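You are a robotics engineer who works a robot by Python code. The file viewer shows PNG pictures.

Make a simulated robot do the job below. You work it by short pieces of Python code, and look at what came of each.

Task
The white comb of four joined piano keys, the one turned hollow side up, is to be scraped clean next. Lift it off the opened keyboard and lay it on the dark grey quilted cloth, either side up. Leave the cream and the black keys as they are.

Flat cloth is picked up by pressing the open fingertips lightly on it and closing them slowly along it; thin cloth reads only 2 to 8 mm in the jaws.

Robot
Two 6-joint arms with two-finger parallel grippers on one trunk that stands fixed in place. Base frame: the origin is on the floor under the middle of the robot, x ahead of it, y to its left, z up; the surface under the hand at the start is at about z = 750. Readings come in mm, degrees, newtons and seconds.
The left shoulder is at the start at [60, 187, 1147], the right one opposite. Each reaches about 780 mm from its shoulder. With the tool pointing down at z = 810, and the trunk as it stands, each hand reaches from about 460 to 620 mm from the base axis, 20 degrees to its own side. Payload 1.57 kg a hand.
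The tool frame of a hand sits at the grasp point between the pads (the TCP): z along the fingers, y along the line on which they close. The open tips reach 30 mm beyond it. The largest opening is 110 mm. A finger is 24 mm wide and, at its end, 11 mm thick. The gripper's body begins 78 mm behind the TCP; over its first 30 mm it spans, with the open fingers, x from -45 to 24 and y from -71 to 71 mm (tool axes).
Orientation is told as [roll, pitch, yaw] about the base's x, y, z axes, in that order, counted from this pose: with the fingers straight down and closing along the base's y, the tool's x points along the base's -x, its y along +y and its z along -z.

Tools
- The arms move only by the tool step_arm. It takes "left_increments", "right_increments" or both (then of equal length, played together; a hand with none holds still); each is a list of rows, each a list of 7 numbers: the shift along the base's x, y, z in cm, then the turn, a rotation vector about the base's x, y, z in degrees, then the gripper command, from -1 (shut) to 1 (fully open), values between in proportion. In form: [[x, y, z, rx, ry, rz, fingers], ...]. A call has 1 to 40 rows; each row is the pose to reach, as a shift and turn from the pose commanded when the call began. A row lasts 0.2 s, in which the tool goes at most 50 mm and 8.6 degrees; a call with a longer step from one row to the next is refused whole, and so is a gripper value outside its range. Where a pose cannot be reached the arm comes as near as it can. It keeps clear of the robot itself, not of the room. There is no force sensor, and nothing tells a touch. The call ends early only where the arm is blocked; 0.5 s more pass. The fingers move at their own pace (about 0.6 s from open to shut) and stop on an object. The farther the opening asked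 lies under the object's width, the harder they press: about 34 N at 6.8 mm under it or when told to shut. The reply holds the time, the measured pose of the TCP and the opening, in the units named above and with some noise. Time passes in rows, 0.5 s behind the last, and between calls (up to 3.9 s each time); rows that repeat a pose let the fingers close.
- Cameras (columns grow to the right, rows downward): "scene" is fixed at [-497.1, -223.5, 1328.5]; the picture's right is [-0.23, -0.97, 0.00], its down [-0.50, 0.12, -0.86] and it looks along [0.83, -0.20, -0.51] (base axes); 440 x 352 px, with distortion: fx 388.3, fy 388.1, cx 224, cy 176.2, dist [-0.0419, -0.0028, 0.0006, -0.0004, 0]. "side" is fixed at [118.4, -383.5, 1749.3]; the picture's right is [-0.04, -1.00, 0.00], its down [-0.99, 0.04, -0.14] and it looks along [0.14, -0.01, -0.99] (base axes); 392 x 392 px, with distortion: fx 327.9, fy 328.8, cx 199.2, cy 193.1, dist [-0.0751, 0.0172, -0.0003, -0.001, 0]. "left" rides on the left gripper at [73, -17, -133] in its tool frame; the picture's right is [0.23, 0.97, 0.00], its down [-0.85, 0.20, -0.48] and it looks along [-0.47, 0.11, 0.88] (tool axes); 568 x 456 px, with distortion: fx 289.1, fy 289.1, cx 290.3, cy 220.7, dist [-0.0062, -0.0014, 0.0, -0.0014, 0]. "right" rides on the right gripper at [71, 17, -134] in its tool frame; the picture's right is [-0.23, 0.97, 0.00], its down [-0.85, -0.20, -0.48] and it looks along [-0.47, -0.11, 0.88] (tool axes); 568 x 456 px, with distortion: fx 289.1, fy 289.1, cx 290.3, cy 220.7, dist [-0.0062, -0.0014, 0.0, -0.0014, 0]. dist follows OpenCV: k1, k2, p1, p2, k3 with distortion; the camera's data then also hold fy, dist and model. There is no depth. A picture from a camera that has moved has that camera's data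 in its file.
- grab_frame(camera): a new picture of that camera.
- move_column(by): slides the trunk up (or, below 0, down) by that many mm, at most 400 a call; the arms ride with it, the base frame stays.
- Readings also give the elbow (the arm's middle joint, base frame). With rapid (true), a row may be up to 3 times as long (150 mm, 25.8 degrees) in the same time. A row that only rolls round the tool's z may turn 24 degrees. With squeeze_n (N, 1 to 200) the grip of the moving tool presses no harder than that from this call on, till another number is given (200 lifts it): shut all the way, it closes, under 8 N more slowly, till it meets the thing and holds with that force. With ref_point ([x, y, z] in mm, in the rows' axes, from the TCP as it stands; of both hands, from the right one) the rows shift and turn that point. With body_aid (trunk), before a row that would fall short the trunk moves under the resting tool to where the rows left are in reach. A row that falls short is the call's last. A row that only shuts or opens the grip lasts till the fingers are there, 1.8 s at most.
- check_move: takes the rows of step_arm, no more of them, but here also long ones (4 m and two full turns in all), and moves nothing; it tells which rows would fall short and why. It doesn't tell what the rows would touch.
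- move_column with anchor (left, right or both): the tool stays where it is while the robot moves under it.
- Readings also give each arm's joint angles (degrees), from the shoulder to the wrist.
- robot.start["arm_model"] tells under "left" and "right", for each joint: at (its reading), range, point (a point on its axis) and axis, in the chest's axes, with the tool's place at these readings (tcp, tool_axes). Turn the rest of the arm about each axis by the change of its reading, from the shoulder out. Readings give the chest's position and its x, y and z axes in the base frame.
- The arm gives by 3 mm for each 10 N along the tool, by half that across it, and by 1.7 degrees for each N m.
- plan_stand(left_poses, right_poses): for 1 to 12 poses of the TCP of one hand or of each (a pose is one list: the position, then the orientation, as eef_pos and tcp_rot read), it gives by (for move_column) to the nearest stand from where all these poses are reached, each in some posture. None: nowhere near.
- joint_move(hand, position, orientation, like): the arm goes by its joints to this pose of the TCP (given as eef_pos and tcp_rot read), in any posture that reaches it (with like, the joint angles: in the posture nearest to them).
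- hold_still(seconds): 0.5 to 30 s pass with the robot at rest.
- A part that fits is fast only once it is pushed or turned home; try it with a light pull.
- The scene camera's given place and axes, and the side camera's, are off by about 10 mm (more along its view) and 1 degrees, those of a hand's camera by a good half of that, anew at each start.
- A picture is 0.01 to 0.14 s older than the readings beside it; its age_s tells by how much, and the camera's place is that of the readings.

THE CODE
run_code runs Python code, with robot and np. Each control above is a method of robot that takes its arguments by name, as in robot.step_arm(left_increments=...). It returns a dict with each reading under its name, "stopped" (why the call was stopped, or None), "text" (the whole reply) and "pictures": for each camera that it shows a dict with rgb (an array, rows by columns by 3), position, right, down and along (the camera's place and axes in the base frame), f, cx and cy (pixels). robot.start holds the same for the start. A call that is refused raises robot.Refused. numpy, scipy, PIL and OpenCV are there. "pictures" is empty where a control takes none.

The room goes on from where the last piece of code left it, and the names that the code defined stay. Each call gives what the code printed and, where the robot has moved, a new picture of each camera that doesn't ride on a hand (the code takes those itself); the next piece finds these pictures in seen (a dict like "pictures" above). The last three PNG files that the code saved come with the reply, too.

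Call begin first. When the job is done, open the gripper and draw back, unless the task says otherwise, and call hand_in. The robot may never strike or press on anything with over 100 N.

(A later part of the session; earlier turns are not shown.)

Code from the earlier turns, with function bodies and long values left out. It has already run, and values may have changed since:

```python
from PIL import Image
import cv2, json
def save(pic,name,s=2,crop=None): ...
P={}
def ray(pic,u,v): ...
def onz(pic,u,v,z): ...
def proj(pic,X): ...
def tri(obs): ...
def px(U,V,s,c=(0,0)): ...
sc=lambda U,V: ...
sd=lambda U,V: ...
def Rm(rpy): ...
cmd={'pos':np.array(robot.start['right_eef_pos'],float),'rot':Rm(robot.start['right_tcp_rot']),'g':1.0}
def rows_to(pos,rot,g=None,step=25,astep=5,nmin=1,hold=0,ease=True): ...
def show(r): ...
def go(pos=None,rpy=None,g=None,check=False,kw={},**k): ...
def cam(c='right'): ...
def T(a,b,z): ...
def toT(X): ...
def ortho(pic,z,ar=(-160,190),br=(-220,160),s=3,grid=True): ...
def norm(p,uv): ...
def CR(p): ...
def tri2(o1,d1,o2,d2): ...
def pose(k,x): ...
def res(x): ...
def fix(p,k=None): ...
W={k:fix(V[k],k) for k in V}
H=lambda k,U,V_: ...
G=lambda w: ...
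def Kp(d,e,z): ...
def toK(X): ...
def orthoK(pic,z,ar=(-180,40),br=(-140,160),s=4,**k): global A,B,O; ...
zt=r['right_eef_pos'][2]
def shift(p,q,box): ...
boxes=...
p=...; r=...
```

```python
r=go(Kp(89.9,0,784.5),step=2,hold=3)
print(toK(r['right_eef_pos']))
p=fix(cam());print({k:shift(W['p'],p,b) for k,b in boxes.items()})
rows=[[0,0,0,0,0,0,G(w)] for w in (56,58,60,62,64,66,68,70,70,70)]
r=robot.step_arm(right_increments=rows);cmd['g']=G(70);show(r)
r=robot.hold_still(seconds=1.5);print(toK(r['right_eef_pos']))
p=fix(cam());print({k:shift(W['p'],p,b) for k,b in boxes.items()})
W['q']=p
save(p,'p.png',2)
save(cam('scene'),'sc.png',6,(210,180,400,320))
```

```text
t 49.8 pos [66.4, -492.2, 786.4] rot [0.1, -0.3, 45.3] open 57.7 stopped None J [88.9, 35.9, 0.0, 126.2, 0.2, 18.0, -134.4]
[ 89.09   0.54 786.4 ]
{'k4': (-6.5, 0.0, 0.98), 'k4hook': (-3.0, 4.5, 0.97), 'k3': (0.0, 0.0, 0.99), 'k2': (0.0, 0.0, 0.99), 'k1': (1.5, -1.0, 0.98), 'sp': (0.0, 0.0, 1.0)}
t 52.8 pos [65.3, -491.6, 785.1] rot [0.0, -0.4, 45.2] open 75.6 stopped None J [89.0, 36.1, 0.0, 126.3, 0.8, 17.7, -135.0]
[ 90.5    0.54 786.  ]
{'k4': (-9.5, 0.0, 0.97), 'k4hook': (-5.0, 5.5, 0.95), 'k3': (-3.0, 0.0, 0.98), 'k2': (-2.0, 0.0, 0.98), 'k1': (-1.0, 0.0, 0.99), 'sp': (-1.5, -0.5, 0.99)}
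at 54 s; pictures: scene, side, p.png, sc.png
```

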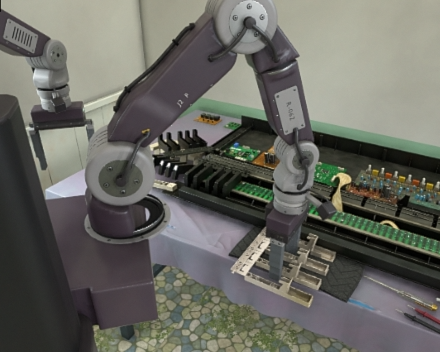

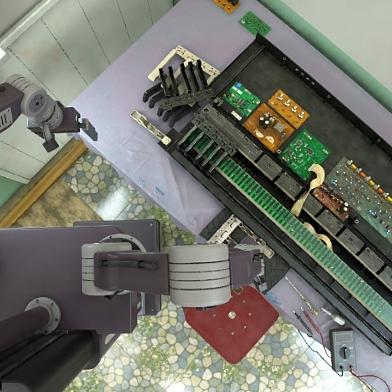

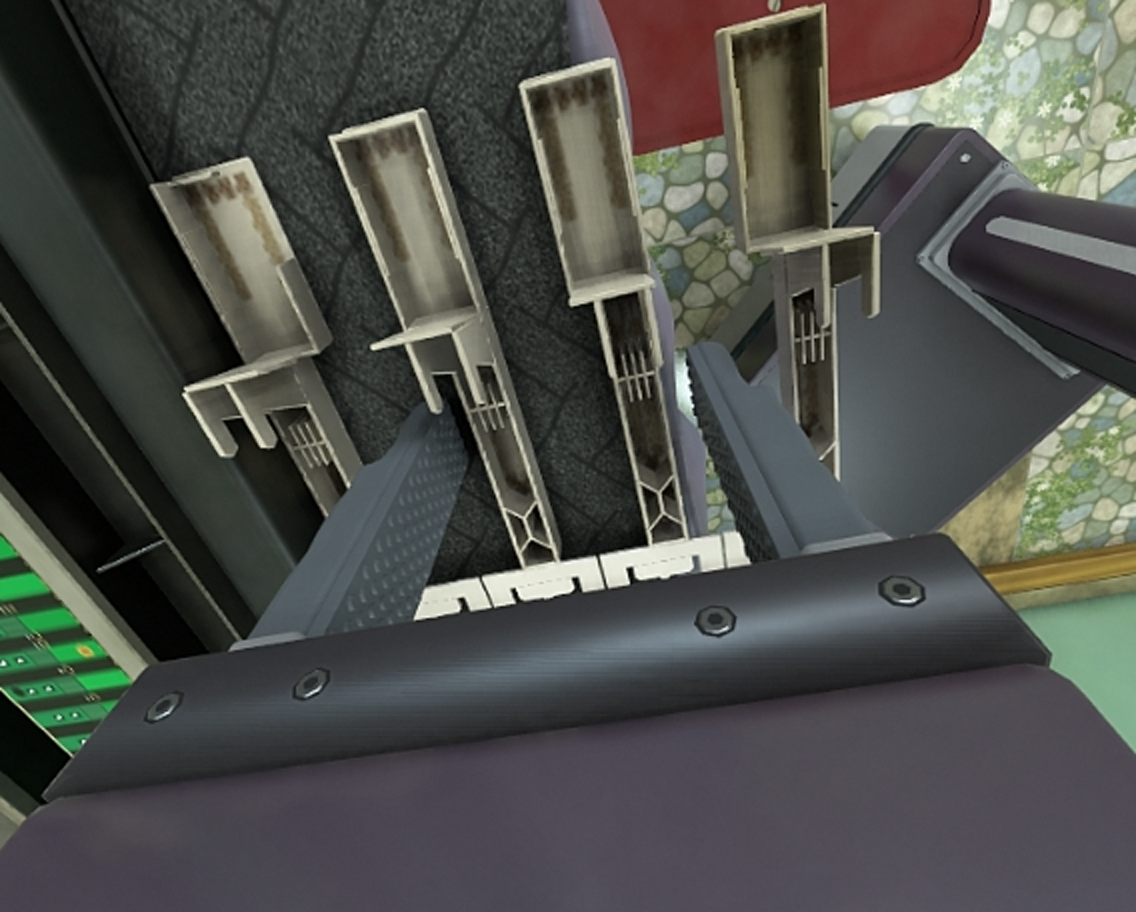

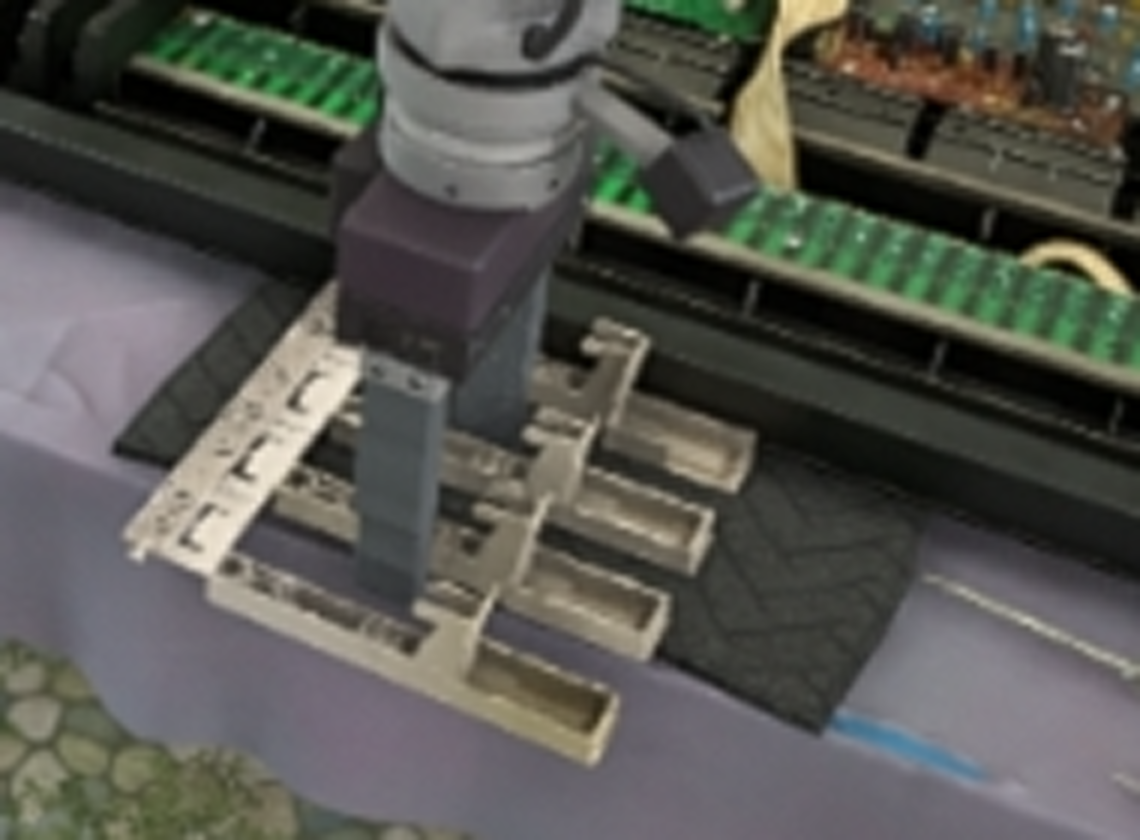

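```python
r=go(Kp(90,0,845),step=6,hold=1)
r=go(Kp(60,0,880),step=15,g=1)
r=go(Kp(-20,-20,880),step=15,hold=3)
p=fix(cam());W['r']=p;print(toK(p['position']))
save(p,'p.png',2)
Image.fromarray(orthoK(p,766)).save('o1.png')
save(cam('scene'),'sc.png',6,(210,180,400,320))
```

```text
t 56.9 pos [66.7, -490.2, 846.7] rot [0.0, -0.3, 45.2] open 70.0 stopped None J [89.0, 24.8, 0.0, 125.9, 0.3, 29.3, -134.4]
t 58.1 pos [88.2, -512.5, 880.5] rot [0.1, -0.3, 45.2] open 109.7 stopped None J [85.3, 22.6, 0.0, 118.1, 0.1, 39.3, -130.6]
t 60.0 pos [158.7, -552.4, 880.4] rot [0.1, -0.3, 45.2] open 109.7 stopped None J [75.0, 30.8, 0.0, 103.5, 0.2, 45.8, -120.4]
[   0.29   55.03 1012.96]
at 60 s; pictures: scene, side, p.png, o1.png, sc.png
```

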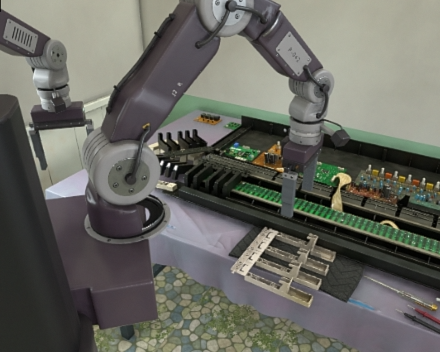

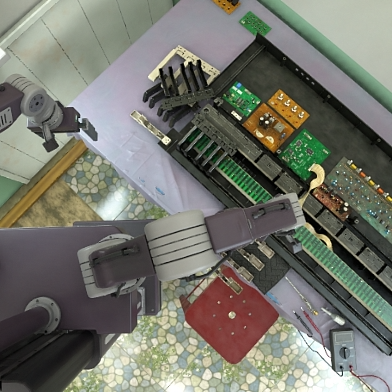

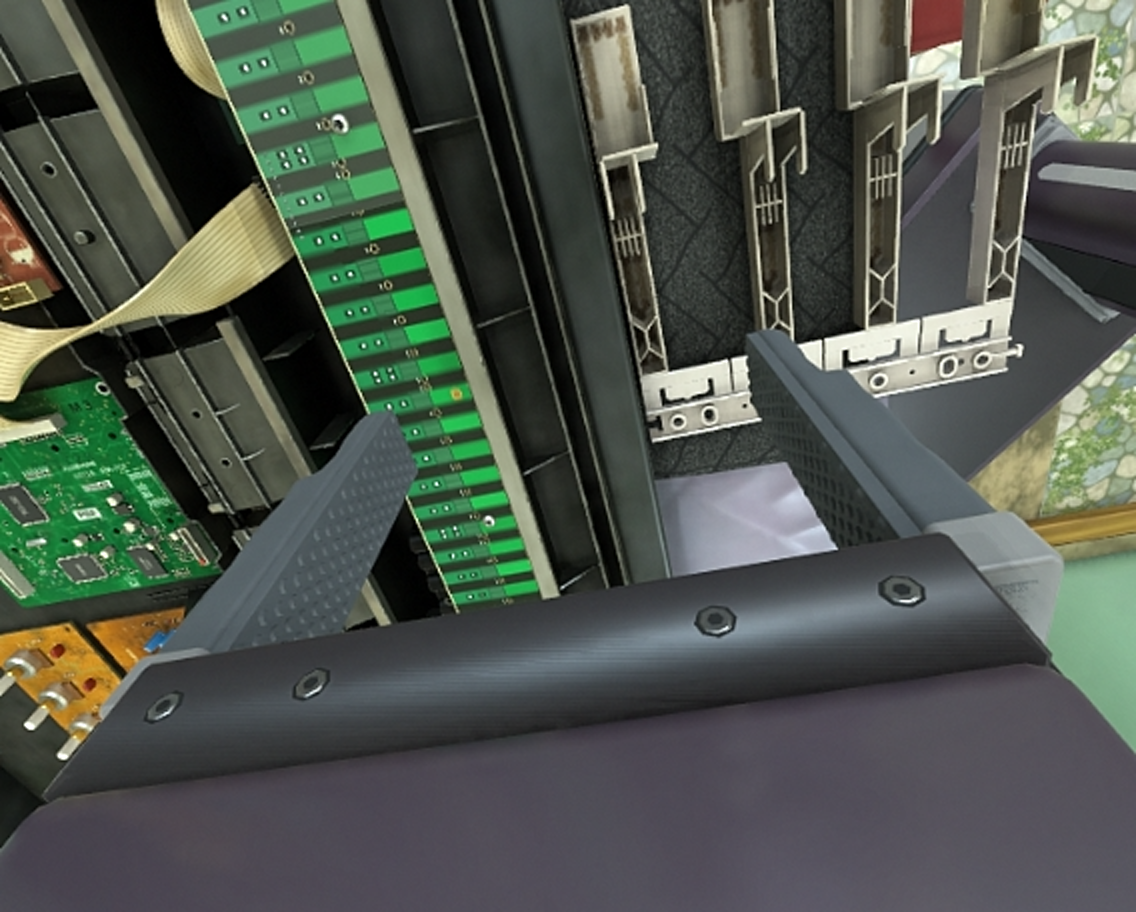

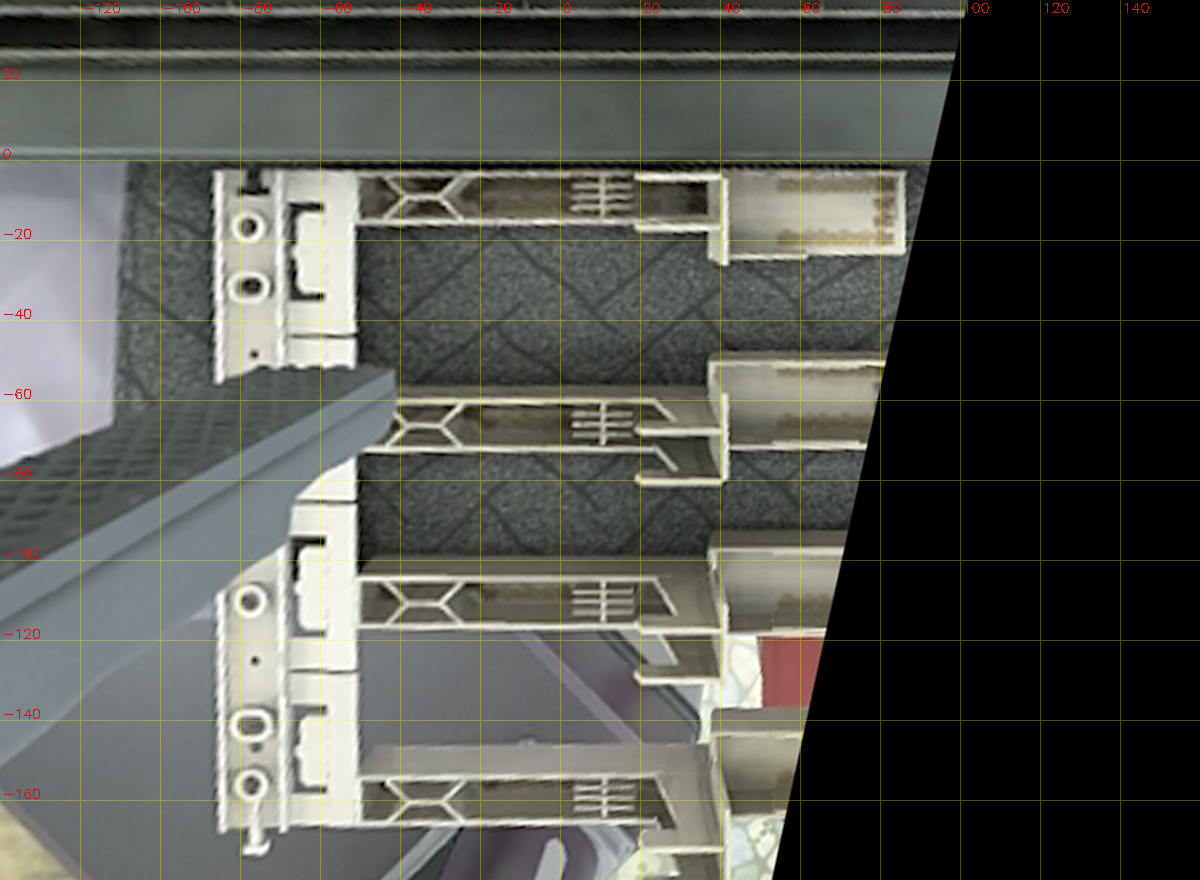

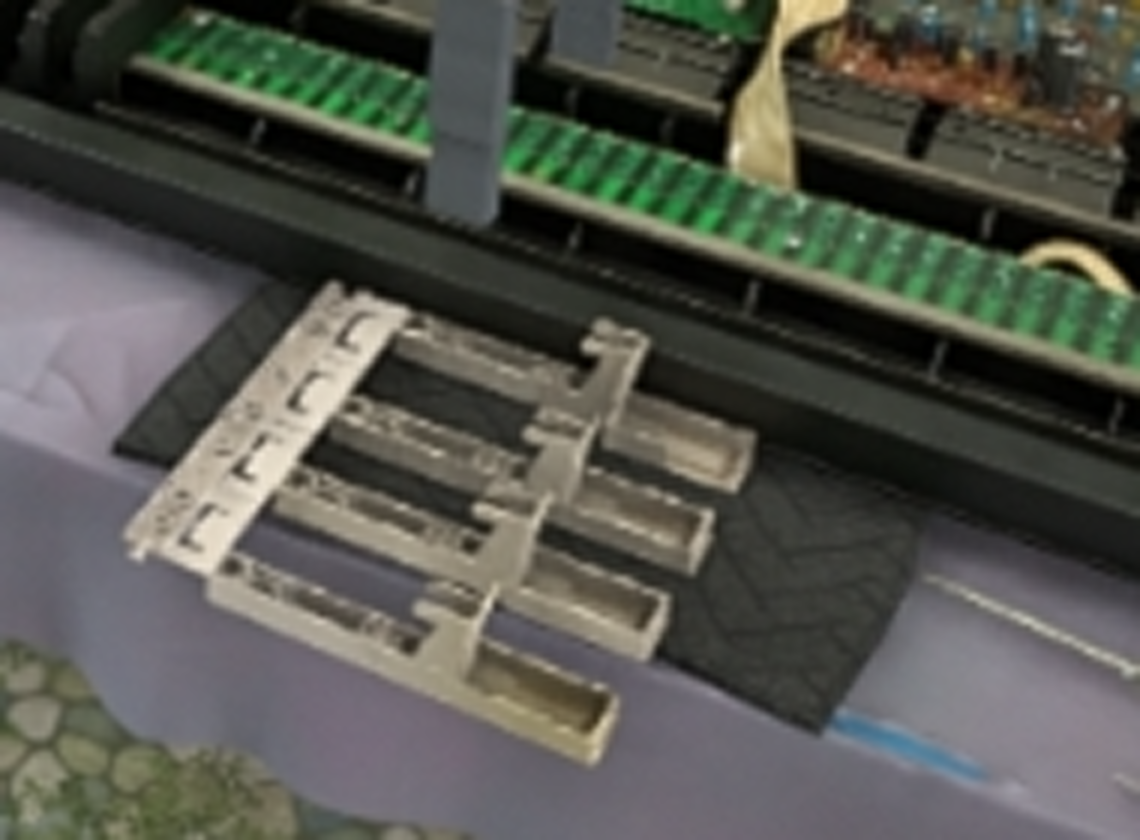

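```python
Image.fromarray(orthoK(W['r'],766,ar=(-30,15),br=(-110,100),s=7,grid=False)).save('o1.png')
r=go(Kp(-20,-20,960),step=20)
r=robot.move_column(by=100);show(r)
cmd['pos']=np.array(r['right_eef_pos'],float)
r=go([360,-410,1020],[0,0,0],step=25,hold=1)
r=robot.hold_still(seconds=5)
s1=cam('side');c1=cam('scene')
Image.fromarray(np.hstack([cv2.resize(x['rgb'],None,fx=2,fy=2,interpolation=cv2.INTER_CUBIC) for x in (P['side'],s1)])).save('cmp.png')
save(c1,'sc.png',6,(210,180,400,320))
```

```text
t 61.2 pos [158.4, -551.5, 961.1] rot [0.0, -0.2, 45.2] open 109.7 stopped None J [75.1, 22.4, 0.0, 96.8, 0.1, 60.7, -120.4]
t 63.0 pos [157.3, -552.9, 1059.8] rot [0.1, -0.3, 45.2] open 109.7 stopped None J [75.1, 22.4, 0.0, 96.4, 0.2, 61.3, -120.4]
t 65.7 pos [362.1, -409.2, 1021.5] rot [-0.2, -0.2, 0.1] open 109.7 stopped None J [36.2, 24.8, 0.0, 102.2, -0.1, 52.5, -36.3]
at 71 s; pictures: scene, side, o1.png, cmp.png, sc.png
```

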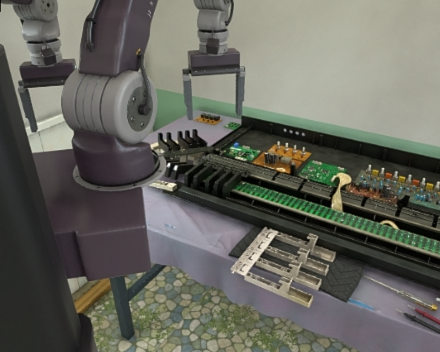

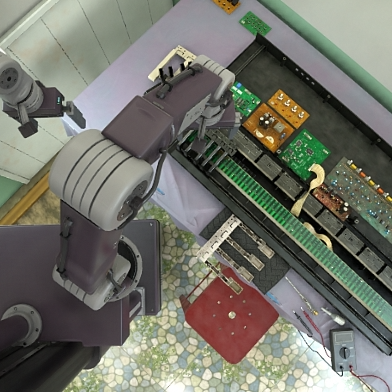

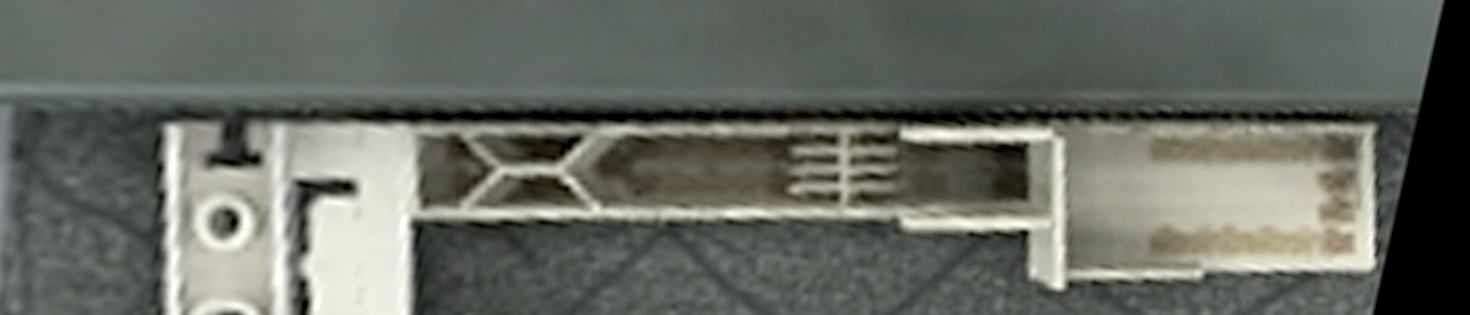

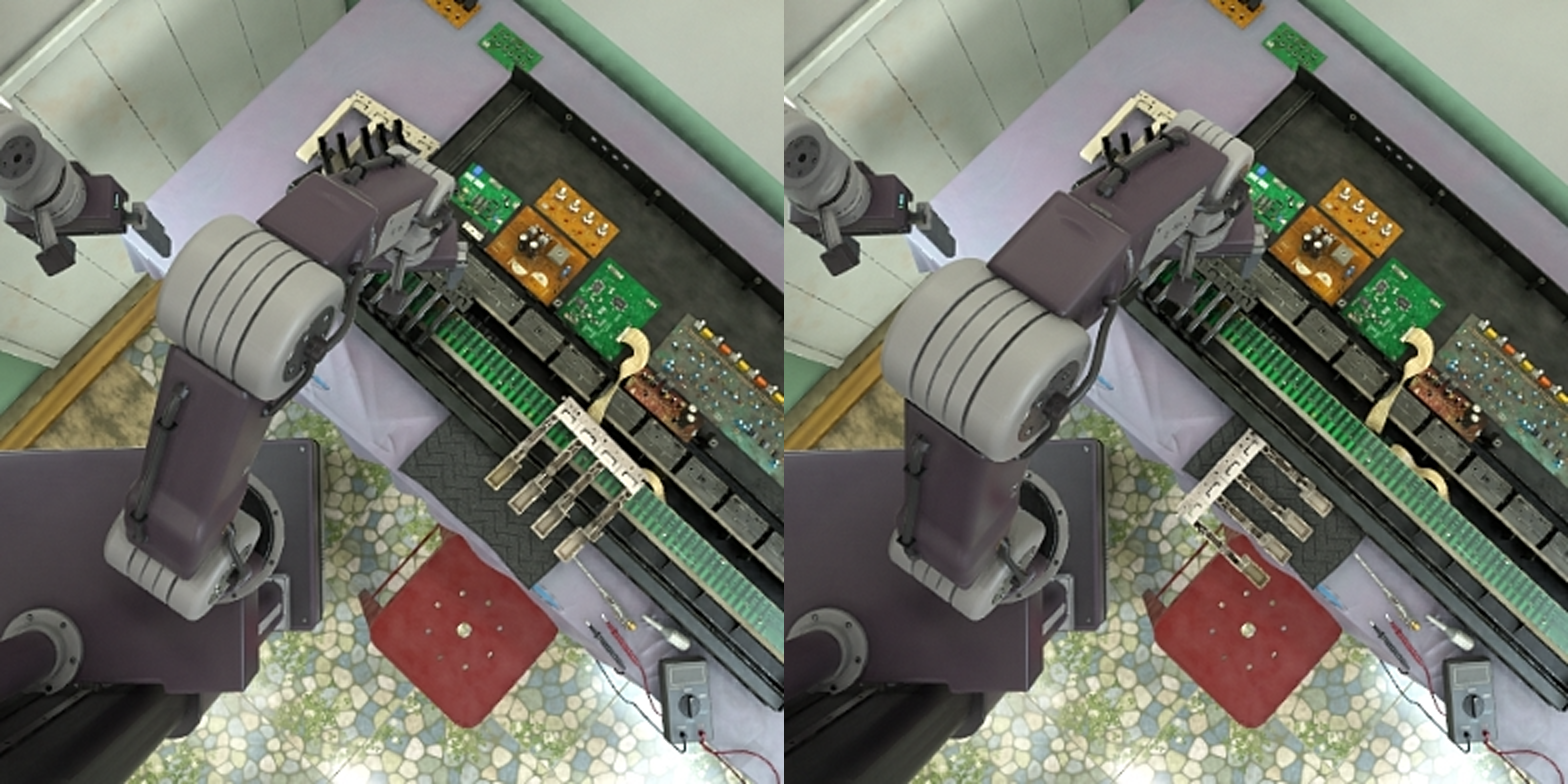

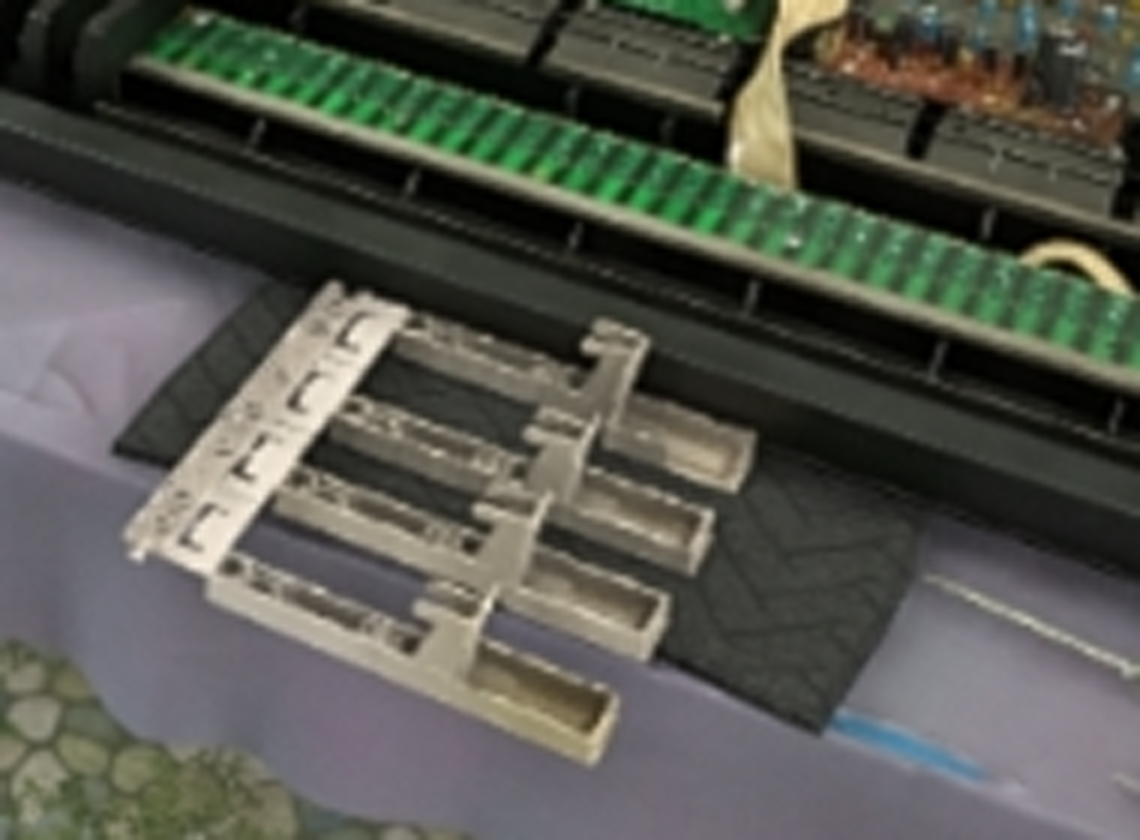

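Request:
hand_in()

```text
Handed in.
```

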